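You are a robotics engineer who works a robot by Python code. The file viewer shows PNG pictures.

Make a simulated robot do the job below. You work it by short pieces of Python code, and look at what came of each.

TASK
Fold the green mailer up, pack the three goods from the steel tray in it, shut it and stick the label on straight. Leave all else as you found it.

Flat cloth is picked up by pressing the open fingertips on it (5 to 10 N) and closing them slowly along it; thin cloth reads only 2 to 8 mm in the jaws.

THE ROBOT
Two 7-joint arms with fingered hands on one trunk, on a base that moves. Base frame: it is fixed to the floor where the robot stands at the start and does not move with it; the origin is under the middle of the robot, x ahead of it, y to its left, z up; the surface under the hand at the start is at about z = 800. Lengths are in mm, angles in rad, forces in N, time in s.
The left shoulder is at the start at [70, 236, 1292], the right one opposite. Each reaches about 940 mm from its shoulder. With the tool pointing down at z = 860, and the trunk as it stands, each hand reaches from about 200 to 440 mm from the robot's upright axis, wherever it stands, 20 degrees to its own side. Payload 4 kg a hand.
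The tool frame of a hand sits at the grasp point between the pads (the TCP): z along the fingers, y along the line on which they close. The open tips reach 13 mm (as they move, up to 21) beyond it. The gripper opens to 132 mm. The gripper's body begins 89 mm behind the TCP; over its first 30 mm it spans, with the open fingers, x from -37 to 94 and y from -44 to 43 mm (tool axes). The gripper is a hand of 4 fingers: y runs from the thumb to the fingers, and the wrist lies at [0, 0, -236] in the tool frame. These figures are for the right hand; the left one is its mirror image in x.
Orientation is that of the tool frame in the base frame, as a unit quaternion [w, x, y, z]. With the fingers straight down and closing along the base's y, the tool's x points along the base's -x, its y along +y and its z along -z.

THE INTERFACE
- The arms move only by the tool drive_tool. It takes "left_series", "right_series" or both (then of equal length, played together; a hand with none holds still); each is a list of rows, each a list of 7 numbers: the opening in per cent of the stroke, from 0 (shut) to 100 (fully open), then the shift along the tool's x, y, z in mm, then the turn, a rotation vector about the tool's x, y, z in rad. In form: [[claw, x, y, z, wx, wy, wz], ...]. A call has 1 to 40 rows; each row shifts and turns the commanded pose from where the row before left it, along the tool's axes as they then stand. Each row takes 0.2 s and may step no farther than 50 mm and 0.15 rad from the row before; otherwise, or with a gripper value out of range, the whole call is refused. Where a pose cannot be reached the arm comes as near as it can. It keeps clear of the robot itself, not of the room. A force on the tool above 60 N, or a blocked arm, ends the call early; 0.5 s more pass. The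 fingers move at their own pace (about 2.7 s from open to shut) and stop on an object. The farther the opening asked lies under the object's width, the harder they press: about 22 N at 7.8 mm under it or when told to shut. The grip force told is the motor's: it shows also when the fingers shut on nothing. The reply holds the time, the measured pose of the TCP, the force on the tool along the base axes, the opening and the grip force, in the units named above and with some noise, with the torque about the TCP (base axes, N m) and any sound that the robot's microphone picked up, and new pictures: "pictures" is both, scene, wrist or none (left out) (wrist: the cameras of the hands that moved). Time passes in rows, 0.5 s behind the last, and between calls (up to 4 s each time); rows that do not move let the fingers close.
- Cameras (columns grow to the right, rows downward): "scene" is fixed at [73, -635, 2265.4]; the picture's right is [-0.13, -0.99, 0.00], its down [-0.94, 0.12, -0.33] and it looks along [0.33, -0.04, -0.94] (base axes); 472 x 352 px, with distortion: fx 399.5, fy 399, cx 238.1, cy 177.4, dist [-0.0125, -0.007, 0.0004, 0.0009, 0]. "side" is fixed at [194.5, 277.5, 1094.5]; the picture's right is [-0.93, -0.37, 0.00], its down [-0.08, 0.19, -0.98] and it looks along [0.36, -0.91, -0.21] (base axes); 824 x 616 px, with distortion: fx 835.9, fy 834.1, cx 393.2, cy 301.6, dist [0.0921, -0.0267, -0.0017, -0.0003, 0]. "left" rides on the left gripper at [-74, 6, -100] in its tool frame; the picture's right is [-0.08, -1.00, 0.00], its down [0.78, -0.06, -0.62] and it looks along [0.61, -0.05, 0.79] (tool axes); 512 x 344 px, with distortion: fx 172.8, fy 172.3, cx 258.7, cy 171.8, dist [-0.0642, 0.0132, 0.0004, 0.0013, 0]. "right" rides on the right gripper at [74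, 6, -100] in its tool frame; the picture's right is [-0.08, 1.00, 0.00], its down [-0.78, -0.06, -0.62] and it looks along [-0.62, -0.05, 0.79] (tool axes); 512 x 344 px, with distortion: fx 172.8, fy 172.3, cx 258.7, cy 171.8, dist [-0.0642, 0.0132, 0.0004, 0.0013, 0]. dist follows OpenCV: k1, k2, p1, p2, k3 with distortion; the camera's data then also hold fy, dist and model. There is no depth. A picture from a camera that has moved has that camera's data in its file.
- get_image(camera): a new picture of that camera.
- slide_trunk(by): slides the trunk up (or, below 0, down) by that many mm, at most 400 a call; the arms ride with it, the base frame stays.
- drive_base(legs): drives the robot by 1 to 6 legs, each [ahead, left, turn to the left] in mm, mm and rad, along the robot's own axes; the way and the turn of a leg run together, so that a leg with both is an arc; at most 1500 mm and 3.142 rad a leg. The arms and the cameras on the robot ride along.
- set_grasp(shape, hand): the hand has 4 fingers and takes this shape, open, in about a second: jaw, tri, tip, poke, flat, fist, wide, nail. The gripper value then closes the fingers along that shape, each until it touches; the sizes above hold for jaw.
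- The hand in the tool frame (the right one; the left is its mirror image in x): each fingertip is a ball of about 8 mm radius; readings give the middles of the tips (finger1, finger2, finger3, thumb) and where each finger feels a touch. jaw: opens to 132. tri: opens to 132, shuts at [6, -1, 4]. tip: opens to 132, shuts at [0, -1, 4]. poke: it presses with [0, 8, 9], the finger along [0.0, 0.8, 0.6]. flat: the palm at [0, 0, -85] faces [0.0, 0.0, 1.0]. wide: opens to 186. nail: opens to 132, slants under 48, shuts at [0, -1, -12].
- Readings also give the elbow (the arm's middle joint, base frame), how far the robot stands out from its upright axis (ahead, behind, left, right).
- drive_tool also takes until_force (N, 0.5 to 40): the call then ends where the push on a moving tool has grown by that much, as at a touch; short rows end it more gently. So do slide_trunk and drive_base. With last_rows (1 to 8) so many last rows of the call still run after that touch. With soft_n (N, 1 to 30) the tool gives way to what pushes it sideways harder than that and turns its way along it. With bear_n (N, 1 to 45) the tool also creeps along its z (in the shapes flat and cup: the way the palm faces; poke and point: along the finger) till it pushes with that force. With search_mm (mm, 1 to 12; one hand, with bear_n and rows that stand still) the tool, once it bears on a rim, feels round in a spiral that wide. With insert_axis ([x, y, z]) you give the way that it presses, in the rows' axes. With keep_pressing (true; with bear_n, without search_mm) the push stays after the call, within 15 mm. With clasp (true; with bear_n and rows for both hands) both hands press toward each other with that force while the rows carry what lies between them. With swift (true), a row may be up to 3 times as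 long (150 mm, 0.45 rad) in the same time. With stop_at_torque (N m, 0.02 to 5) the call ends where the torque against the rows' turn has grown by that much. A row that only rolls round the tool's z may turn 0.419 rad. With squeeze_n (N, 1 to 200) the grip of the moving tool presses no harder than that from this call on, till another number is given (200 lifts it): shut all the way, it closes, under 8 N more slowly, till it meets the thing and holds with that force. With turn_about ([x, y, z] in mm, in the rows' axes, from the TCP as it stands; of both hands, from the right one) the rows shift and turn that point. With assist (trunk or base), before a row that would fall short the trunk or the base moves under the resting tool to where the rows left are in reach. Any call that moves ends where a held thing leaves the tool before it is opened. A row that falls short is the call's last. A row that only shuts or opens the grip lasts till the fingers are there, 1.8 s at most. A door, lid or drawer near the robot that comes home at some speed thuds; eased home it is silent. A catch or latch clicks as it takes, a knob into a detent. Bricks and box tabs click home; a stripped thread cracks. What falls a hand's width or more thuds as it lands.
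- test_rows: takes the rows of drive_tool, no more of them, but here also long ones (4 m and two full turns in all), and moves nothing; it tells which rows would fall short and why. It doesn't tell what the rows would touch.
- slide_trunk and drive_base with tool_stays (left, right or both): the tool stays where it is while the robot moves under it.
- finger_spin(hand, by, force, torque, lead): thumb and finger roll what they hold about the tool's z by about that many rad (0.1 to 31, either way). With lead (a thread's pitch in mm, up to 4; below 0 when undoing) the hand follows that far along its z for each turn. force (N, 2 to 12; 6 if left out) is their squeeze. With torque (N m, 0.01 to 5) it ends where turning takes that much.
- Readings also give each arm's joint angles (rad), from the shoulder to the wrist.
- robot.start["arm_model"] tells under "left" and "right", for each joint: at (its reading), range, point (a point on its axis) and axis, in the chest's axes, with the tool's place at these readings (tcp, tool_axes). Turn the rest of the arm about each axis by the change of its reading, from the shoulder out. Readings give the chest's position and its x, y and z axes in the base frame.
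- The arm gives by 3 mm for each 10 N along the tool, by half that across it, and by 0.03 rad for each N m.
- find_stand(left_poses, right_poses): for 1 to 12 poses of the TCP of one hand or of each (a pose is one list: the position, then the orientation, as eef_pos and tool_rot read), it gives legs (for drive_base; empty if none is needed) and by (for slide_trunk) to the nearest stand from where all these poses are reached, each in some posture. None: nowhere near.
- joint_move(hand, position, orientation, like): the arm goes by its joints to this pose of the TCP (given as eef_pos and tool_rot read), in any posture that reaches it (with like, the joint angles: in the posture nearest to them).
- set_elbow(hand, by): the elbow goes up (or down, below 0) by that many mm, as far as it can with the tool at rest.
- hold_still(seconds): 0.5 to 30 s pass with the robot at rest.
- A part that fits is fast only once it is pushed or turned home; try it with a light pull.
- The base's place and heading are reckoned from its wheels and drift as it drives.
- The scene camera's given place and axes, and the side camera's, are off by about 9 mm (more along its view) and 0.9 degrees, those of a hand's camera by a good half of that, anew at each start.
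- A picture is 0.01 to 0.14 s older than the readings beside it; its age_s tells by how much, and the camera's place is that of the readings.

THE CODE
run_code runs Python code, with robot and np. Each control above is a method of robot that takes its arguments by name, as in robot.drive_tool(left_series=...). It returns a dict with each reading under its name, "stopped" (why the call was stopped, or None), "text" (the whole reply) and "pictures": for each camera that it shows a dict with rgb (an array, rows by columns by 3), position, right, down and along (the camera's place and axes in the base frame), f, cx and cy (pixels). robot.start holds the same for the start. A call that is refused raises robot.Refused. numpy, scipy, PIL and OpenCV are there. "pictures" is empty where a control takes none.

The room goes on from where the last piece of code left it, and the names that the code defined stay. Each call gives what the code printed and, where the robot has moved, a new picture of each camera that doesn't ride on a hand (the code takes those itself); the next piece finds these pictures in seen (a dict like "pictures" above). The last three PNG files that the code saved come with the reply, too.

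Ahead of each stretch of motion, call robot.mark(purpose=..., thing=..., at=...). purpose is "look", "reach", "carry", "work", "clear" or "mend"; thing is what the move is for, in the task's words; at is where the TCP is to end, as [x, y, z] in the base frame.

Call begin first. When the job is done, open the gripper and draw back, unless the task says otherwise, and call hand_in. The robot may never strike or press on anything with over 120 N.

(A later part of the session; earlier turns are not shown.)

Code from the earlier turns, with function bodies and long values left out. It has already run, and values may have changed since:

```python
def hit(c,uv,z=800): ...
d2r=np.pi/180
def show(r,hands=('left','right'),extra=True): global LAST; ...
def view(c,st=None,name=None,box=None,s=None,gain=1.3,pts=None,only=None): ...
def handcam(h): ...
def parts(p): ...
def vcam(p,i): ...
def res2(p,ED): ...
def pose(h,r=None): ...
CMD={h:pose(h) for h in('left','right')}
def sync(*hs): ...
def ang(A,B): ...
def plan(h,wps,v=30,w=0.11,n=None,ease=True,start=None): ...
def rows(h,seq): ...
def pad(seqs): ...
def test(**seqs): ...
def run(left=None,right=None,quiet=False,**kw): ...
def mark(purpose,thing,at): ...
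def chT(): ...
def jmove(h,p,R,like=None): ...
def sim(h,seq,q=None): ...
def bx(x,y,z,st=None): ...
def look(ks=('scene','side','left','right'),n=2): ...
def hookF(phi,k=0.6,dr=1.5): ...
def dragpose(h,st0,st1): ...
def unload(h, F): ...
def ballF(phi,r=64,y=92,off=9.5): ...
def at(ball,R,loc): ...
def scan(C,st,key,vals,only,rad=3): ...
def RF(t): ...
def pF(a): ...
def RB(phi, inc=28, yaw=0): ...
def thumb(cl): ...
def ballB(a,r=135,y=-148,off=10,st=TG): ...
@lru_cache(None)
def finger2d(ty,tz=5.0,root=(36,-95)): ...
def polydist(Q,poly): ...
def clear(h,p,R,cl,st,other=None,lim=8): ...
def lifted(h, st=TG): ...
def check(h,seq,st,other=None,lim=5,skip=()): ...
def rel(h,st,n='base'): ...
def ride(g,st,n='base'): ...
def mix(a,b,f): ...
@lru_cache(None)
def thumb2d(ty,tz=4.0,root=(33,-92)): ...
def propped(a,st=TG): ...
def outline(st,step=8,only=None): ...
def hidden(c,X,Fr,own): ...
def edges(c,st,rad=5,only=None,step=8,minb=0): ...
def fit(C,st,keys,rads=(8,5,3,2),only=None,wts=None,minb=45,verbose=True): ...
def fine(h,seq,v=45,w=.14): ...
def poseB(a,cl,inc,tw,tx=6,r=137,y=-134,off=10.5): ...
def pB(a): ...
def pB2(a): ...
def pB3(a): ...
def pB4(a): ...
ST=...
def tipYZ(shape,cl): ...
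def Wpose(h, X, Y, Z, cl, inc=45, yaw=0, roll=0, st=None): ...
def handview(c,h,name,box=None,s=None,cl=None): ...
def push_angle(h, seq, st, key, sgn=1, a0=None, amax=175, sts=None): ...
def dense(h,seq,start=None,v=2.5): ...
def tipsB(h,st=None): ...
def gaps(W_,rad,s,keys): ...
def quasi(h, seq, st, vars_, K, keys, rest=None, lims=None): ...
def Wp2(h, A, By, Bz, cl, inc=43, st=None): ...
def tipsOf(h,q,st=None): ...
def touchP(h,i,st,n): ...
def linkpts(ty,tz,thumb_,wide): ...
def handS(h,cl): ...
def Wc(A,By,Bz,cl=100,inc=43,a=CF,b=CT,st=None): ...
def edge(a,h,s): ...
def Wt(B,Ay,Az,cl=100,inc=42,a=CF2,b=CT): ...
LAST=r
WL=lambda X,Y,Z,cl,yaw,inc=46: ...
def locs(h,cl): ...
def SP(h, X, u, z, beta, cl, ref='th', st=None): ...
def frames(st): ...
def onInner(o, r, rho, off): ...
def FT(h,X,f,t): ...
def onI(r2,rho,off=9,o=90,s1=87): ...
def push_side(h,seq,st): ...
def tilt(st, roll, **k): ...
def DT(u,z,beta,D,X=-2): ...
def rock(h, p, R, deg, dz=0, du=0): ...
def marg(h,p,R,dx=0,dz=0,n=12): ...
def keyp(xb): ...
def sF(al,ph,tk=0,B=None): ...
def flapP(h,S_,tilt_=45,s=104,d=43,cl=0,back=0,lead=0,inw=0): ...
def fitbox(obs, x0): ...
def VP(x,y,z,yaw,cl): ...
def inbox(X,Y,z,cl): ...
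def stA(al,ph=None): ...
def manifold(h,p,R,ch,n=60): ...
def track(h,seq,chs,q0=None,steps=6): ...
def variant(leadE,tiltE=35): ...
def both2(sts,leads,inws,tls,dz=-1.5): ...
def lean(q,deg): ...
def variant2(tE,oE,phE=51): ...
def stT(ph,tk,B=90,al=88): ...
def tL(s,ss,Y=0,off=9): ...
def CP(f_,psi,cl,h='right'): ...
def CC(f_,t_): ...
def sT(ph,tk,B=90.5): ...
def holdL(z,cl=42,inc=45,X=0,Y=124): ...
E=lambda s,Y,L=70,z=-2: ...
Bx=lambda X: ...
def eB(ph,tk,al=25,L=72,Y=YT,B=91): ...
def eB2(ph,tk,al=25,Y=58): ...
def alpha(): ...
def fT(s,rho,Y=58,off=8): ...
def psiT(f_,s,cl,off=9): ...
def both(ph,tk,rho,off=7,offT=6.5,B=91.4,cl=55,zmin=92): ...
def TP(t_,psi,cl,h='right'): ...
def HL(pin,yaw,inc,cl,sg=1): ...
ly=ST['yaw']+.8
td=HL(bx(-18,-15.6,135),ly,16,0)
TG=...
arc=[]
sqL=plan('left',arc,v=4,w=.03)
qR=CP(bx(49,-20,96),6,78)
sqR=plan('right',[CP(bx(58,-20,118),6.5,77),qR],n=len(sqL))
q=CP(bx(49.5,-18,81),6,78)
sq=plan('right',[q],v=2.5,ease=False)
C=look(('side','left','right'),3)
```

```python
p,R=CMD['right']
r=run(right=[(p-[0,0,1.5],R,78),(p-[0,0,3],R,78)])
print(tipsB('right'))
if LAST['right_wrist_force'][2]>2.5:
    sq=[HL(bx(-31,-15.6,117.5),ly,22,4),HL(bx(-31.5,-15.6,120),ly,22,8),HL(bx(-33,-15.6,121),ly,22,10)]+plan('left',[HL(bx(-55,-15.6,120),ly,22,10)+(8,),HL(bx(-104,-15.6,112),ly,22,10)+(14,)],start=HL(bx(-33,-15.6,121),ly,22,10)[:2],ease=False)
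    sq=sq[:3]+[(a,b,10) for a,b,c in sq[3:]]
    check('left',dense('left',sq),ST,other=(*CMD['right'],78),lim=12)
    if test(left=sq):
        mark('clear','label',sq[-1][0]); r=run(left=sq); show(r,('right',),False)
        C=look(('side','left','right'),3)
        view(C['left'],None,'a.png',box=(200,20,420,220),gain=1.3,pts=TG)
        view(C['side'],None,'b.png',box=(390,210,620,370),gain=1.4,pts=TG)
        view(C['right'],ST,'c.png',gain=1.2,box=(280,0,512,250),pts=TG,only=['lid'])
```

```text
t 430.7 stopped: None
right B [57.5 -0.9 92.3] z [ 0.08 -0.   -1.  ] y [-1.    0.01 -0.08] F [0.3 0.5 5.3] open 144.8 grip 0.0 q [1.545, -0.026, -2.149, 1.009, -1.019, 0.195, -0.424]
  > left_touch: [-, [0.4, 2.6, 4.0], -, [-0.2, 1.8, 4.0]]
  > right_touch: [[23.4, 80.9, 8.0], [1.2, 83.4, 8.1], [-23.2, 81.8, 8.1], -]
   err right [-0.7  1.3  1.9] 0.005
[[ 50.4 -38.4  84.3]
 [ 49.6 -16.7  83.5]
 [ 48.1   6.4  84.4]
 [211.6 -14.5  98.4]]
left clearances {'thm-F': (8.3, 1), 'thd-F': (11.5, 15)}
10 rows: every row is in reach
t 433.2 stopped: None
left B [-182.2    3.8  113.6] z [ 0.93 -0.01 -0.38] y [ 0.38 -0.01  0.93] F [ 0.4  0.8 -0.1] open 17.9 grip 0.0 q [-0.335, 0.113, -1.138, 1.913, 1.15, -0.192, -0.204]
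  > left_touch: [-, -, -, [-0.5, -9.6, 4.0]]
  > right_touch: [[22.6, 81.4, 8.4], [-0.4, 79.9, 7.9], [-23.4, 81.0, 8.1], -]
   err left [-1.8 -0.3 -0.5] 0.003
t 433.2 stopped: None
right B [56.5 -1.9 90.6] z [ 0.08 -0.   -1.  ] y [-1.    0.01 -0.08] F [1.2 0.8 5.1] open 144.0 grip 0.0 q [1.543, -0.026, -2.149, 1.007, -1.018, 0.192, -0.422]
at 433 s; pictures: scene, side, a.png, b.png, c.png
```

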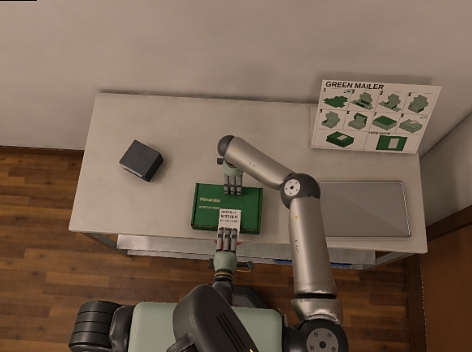

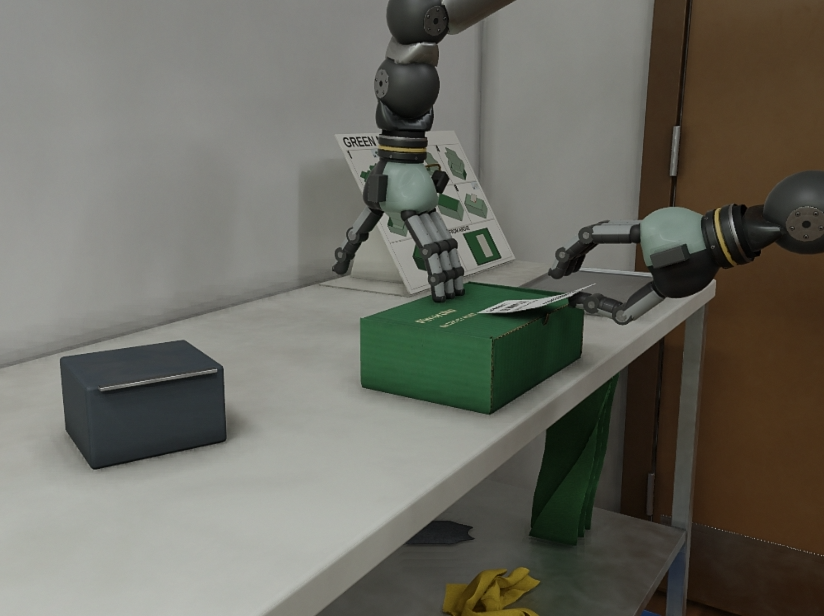

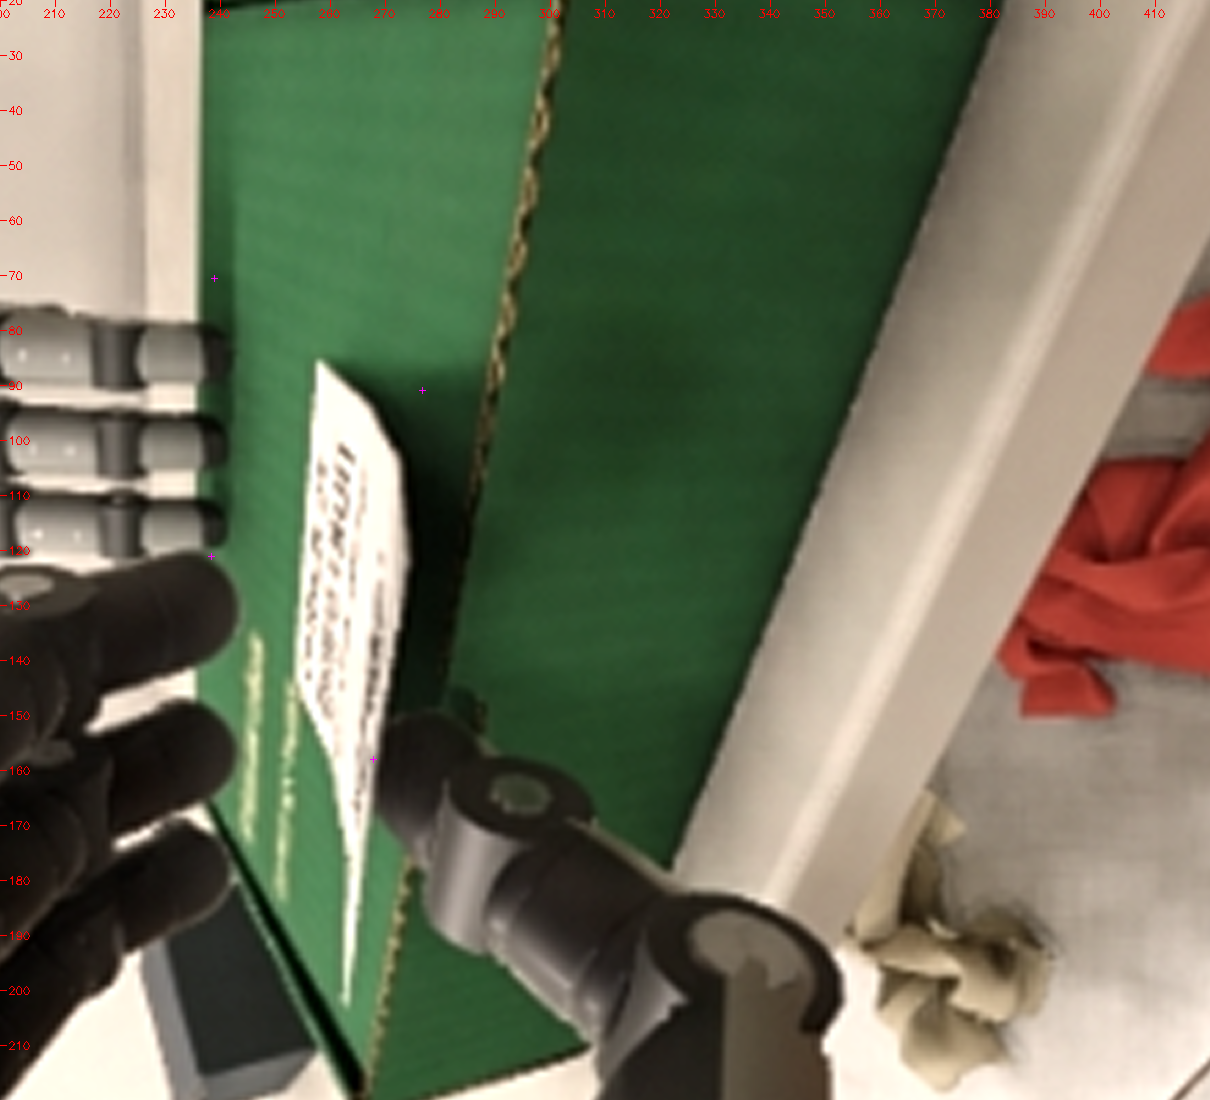

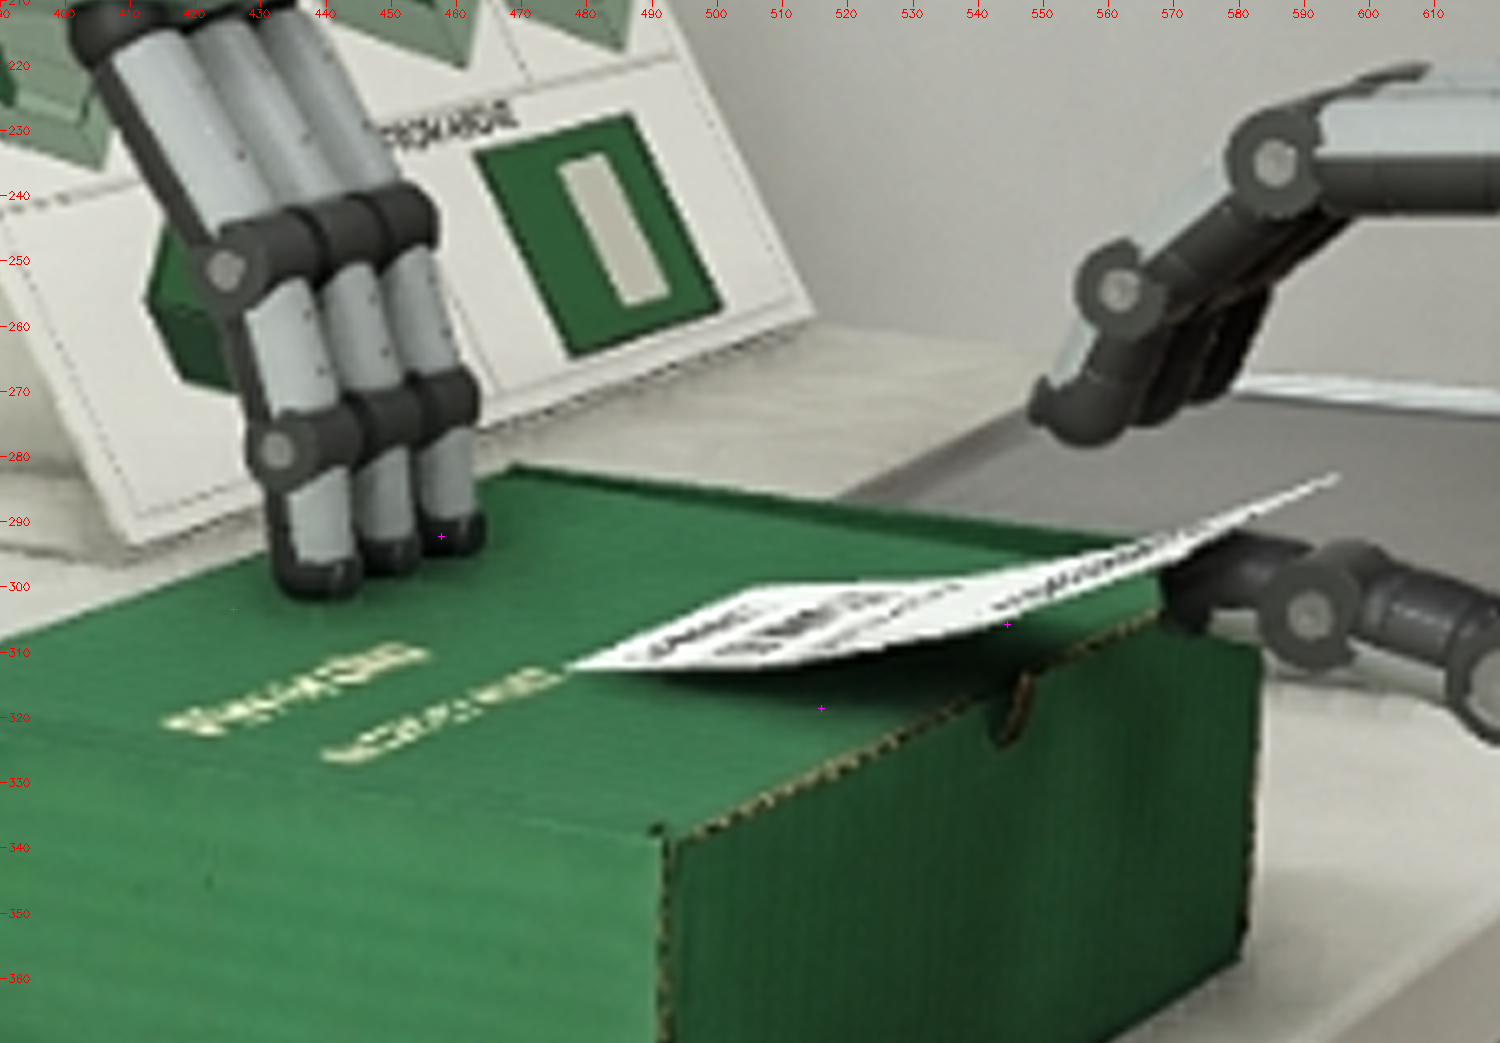

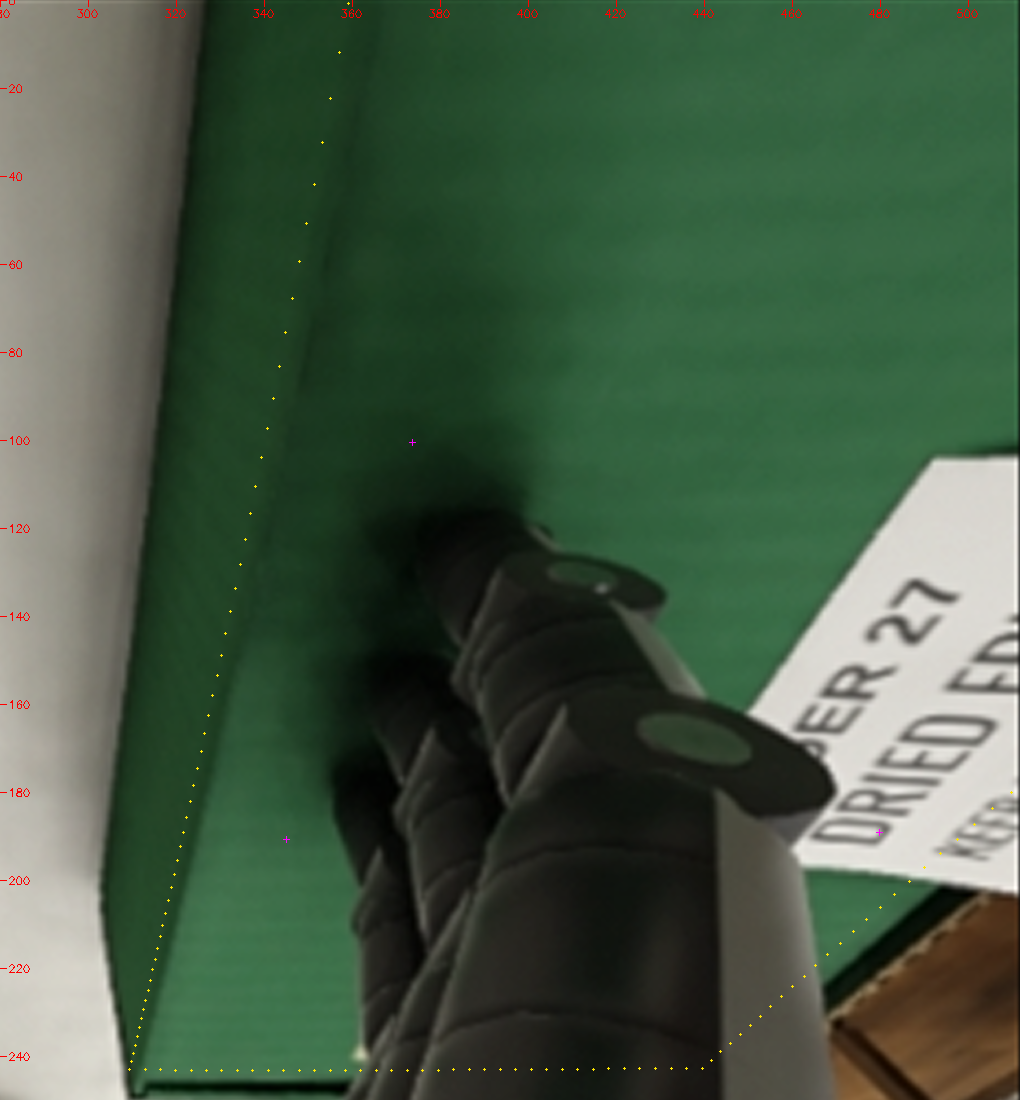

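```python
C=look(('scene','side','left','right'),5)
print(tipsB('left'))
print('side',Bx(hit(C['side'],[(476.6,312.3),(506,300.2)],75.3)))
print('right',Bx(hit(C['right'],[(492.3,103.7),(450.3,161.5)],75.3)))
view(C['scene'],None,'a.png',box=(185,170,275,250),gain=1.25)
view(C['side'],None,'b.png',box=(465,265,615,330),gain=1.2)
view(C['left'],None,'c.png',box=(230,70,330,210),gain=1.0)
```

```text
[[ -98.8  -38.9  127.5]
 [ -99.1  -15.3  127.7]
 [ -99.3    6.3  127.5]
 [-113.3  -16.2   94.2]]
side [[-10.6  23.8  75.3]
 [-10.1 -51.7  75.3]]
right [[-14.5 -51.8  75.3]
 [-15.1  -8.7  75.3]]
at 433 s; pictures: a.png, b.png, c.png
```

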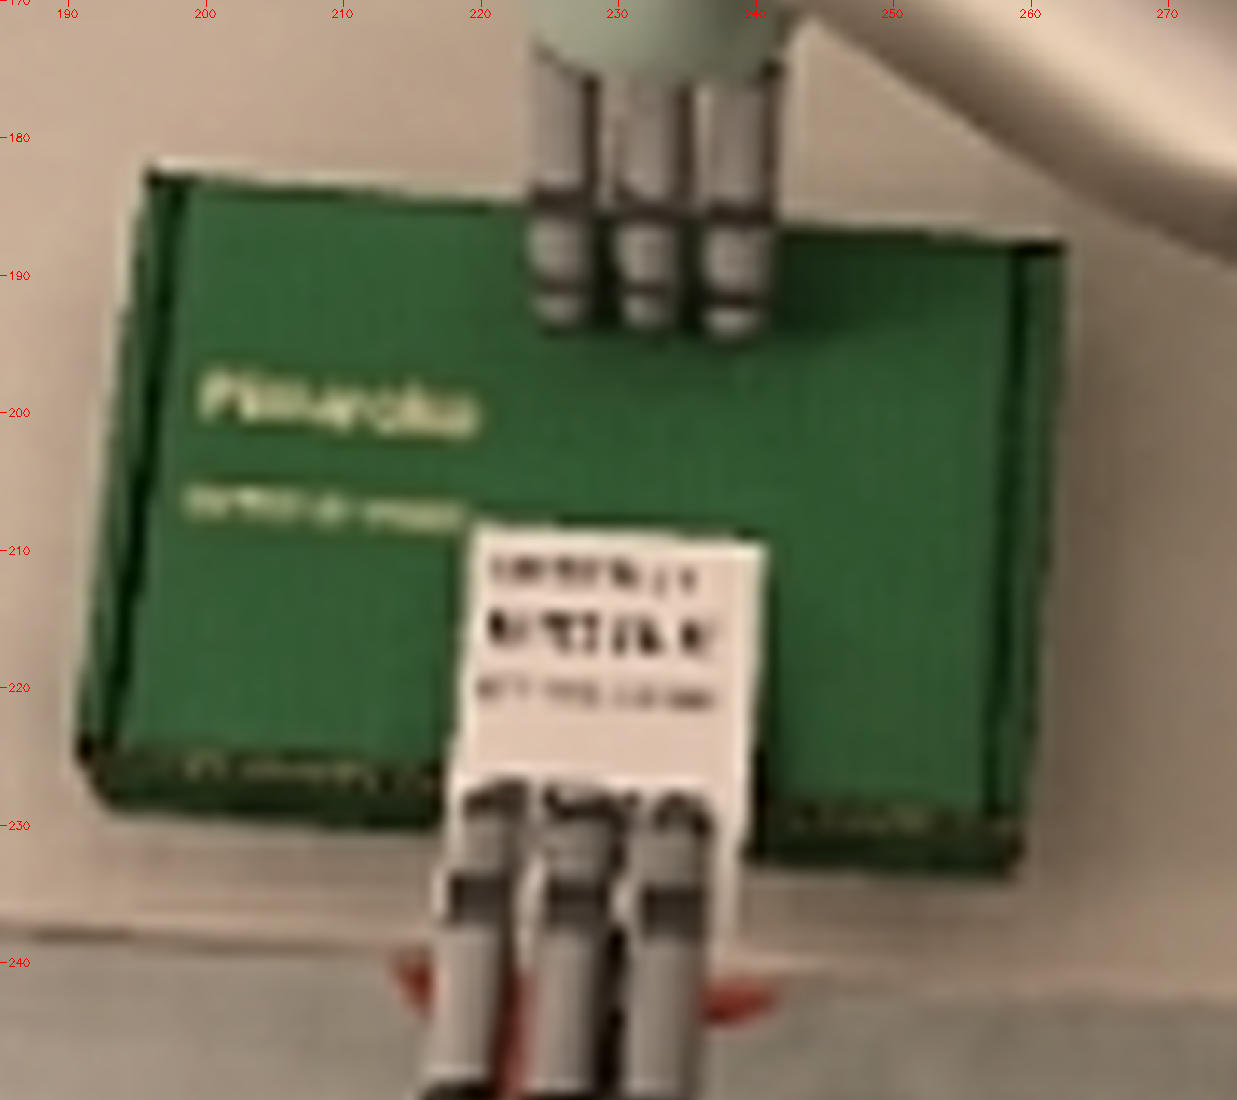

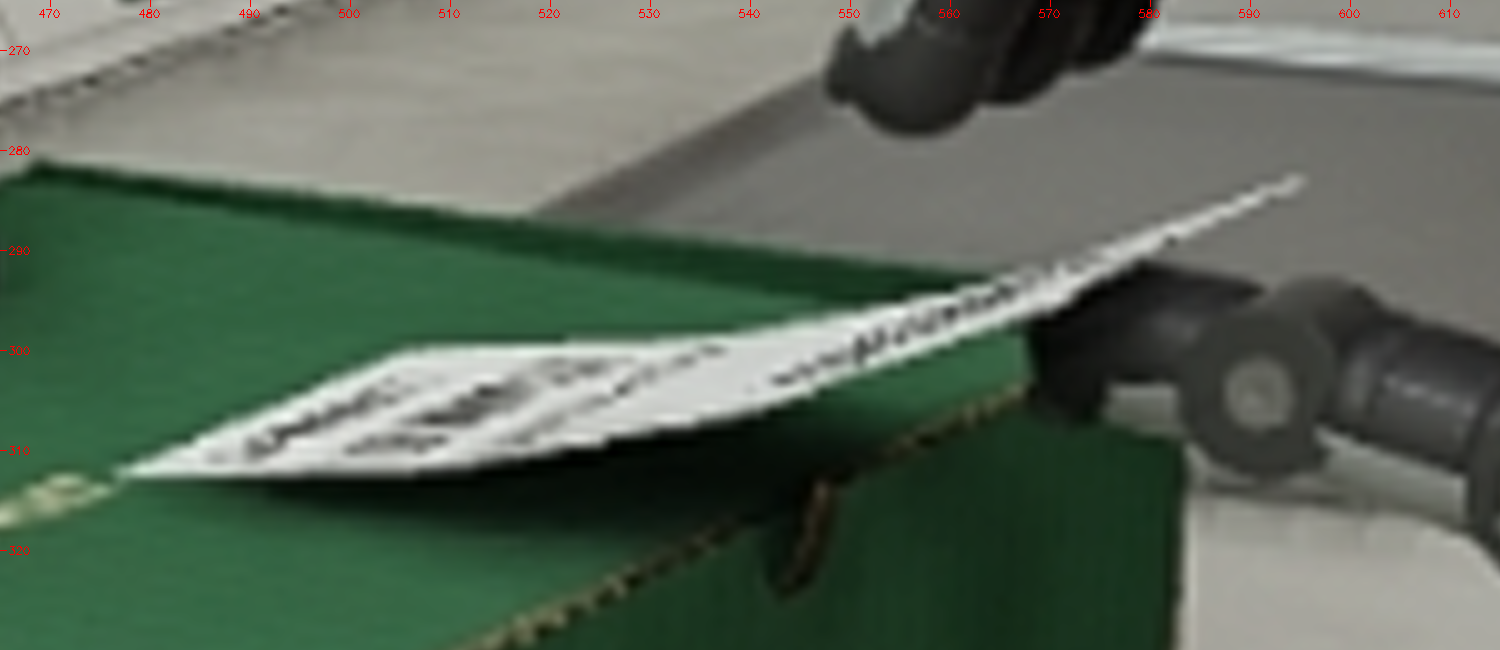

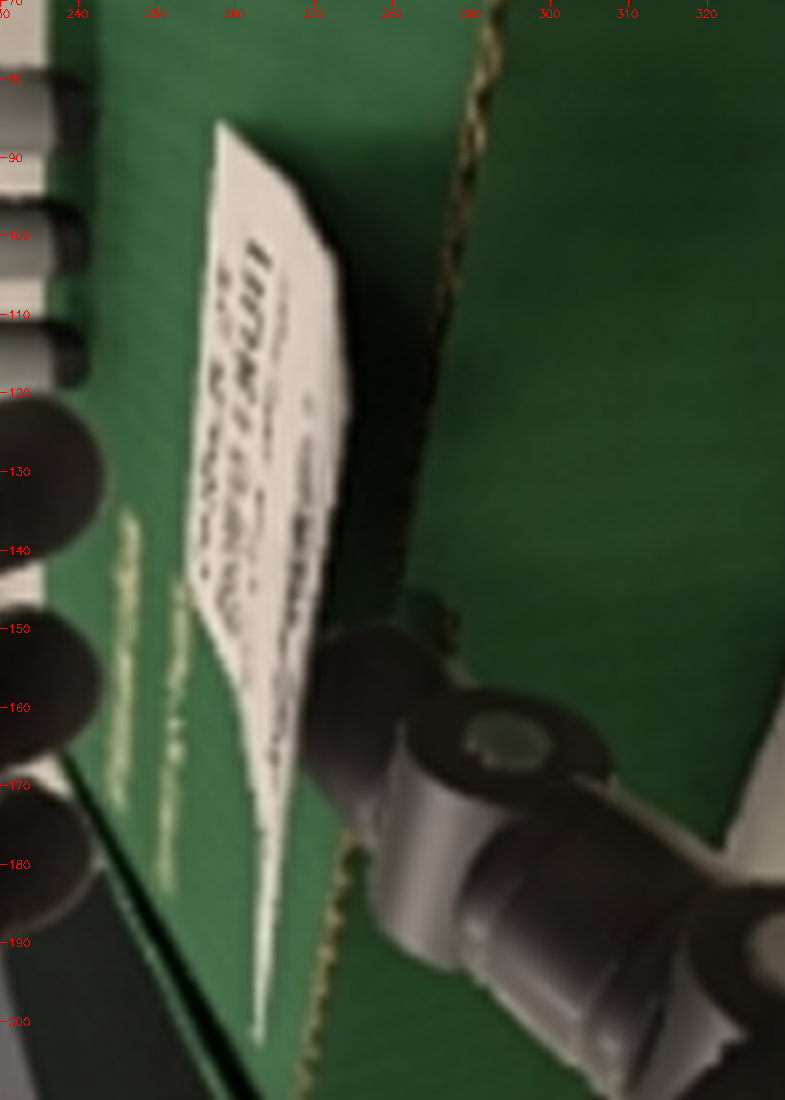

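```python
pl,Rl=CMD['left']; 
mark('mend','label',HL(bx(-19,-17,138),ly,16,0)[0])
upR=plan('right',[CP(bx(52,-18,98),6,78),CP(bx(66,-18,122),6,78)],n=5)
r=run(left=[(pl,Rl,6),(pl,Rl,2),(pl,Rl,0),(pl,Rl,0),(pl,Rl,0)],right=upR,squeeze_n=8)
print(LAST['left_fingertips'])
C=look(('side','left','right'),2)
view(C['left'],None,'a.png',box=(200,20,420,220),gain=1.3,pts=TG)
view(C['side'],None,'b.png',box=(390,210,620,370),gain=1.4,pts=TG)
```

```text
t 434.7 stopped: None
left B [-181.7    3.7  113.5] z [ 0.93 -0.01 -0.38] y [ 0.38 -0.01  0.93] F [0.3 0.3 0.3] open 8.3 grip 7.5 q [-0.335, 0.113, -1.138, 1.913, 1.15, -0.19, -0.204]
right B [ 73.3  -1.6 129.3] z [ 0.11 -0.   -0.99] y [-0.99  0.03 -0.11] F [ 0.5 -0.   0.9] open 143.0 grip 0.0 q [1.609, -0.009, -2.117, 1.038, -1.056, 0.199, -0.417]
  > left_touch: [-, [0.0, 2.0, 3.8], -, [0.0, 2.0, 0.0]]
   err left [-1.3 -0.4 -0.6] 0.003
   err right [-0.1  2.2 -1.9] 0.007
[[-22.5, 10.5, 4.6], [-0.2, 10.9, 3.7], [22.9, 9.8, 4.1], [0.1, -5.6, -0.2]]
at 435 s; pictures: scene, side, a.png, b.png
```

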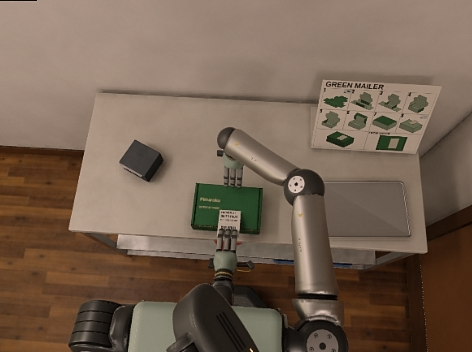

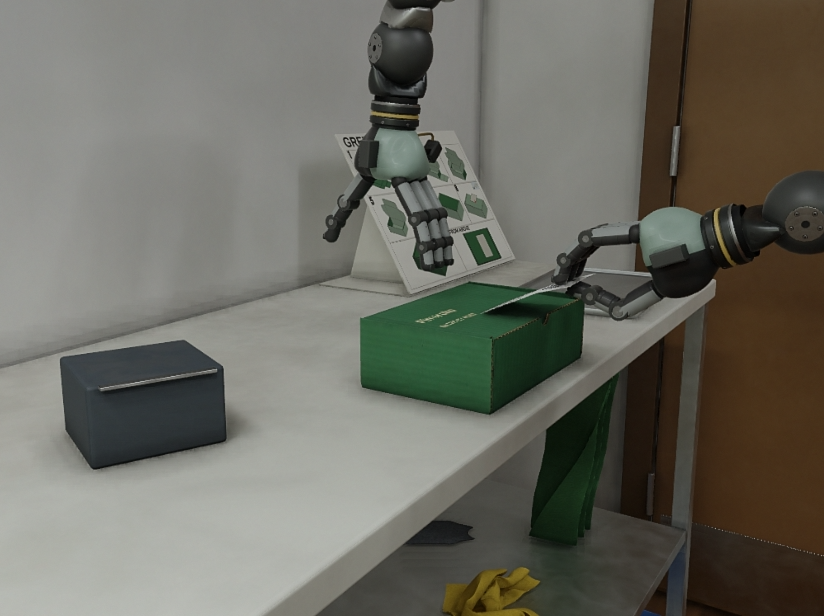

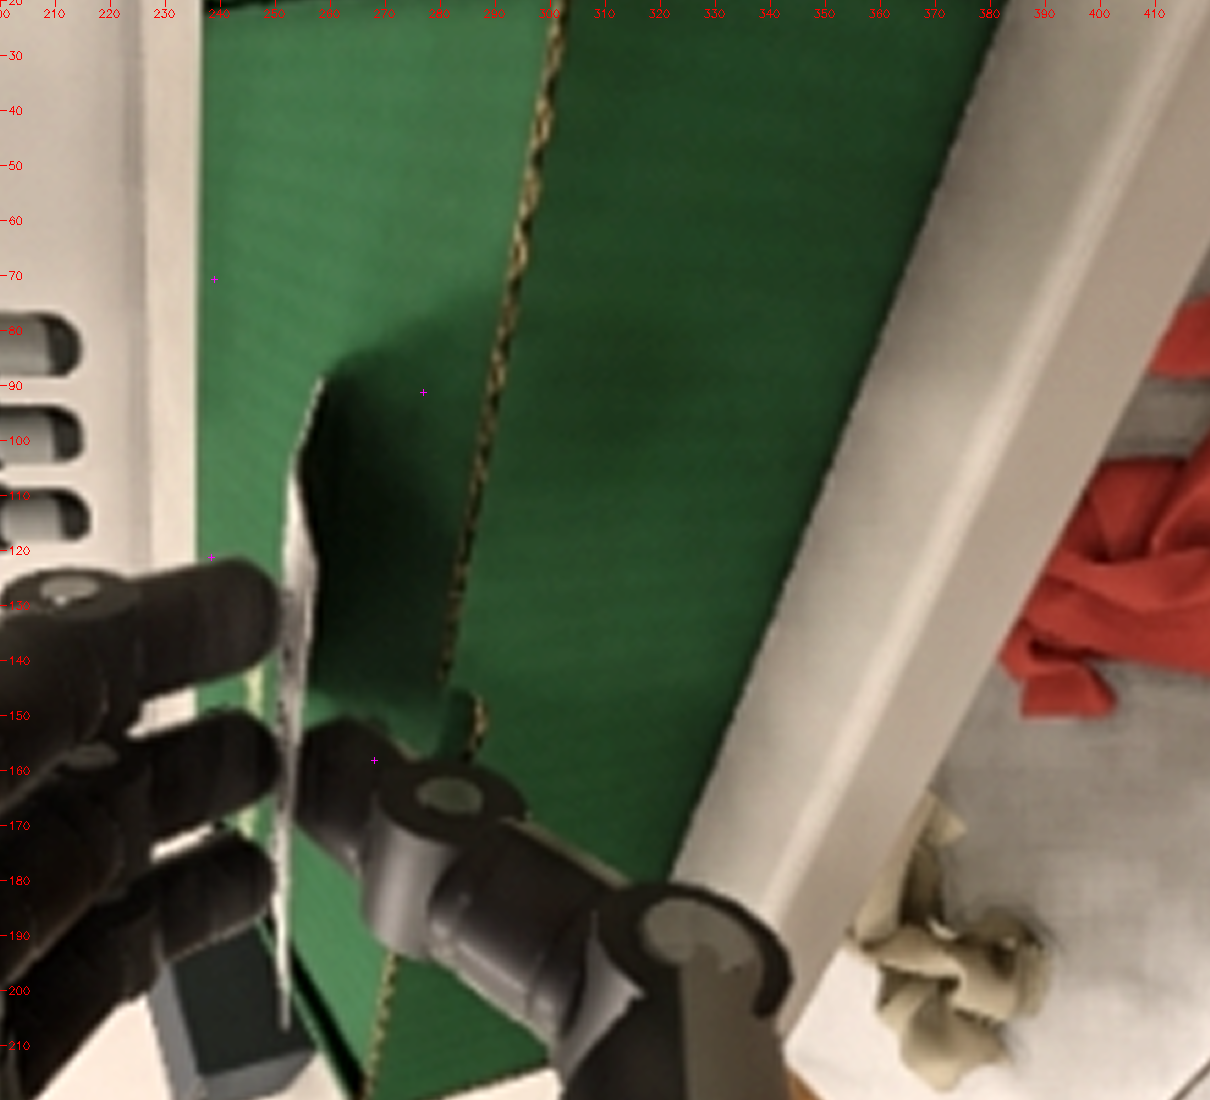

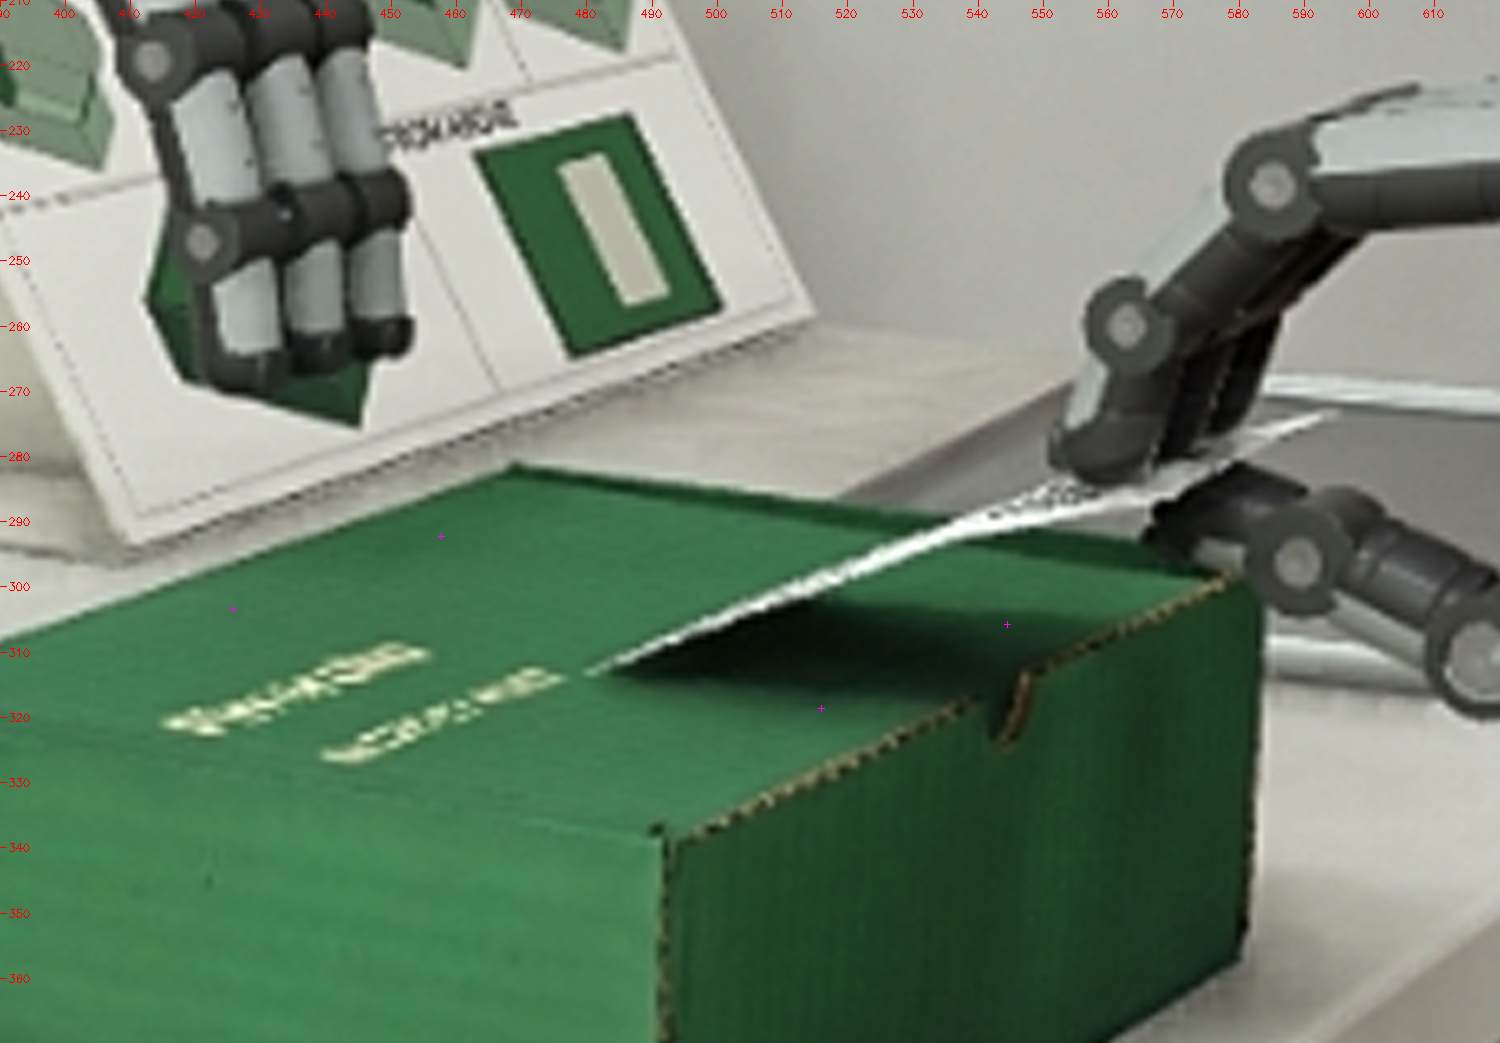

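```python
wp=[HL(bx(-99,-16,126),ly,19,0),HL(bx(-91,-16.5,140),ly,16,0),HL(bx(-80,-17,151),ly,15,0)]
sq=plan('left',wp,v=6,w=.03)
if test(left=sq):
    mark('carry','label',HL(bx(-19,-17,138),ly,16,0)[0]); r=run(left=sq)
    print(LAST['left_fingertips'],tipsB('left'))
    C=look(('scene','side','left','right'),3)
    view(C['left'],None,'a.png',box=(200,20,420,220),gain=1.3,pts=TG)
    view(C['side'],None,'b.png',box=(390,190,620,350),gain=1.4,pts=TG)
    view(C['scene'],None,'c.png',box=(185,170,275,250),gain=1.25,pts=TG)
```

```text
10 rows: every row is in reach
t 437.2 stopped: None
left B [-158.     1.   151.7] z [ 0.97 -0.01 -0.26] y [ 0.26 -0.01  0.97] F [-0.3 -0.6 -0.4] open 1.5 grip 7.6 q [-0.281, 0.117, -1.155, 1.932, 1.157, -0.127, -0.222]
  > left_touch: [-, [-0.4, 3.1, 3.7], -, [0.4, 3.6, 3.5]]
   err left [-1.3 -1.1 -0.9] 0.006
[[-22.4, 5.9, 4.4], [0.1, 8.1, 5.1], [23.1, 5.6, 3.3], [0.1, -4.9, 0.3]] [[-79.4 -40.6 156.1]
 [-78.5 -18.1 158.2]
 [-81.1   4.9 156.4]
 [-86.5 -18.1 146.9]]
at 437 s; pictures: scene, side, a.png, b.png, c.png
```

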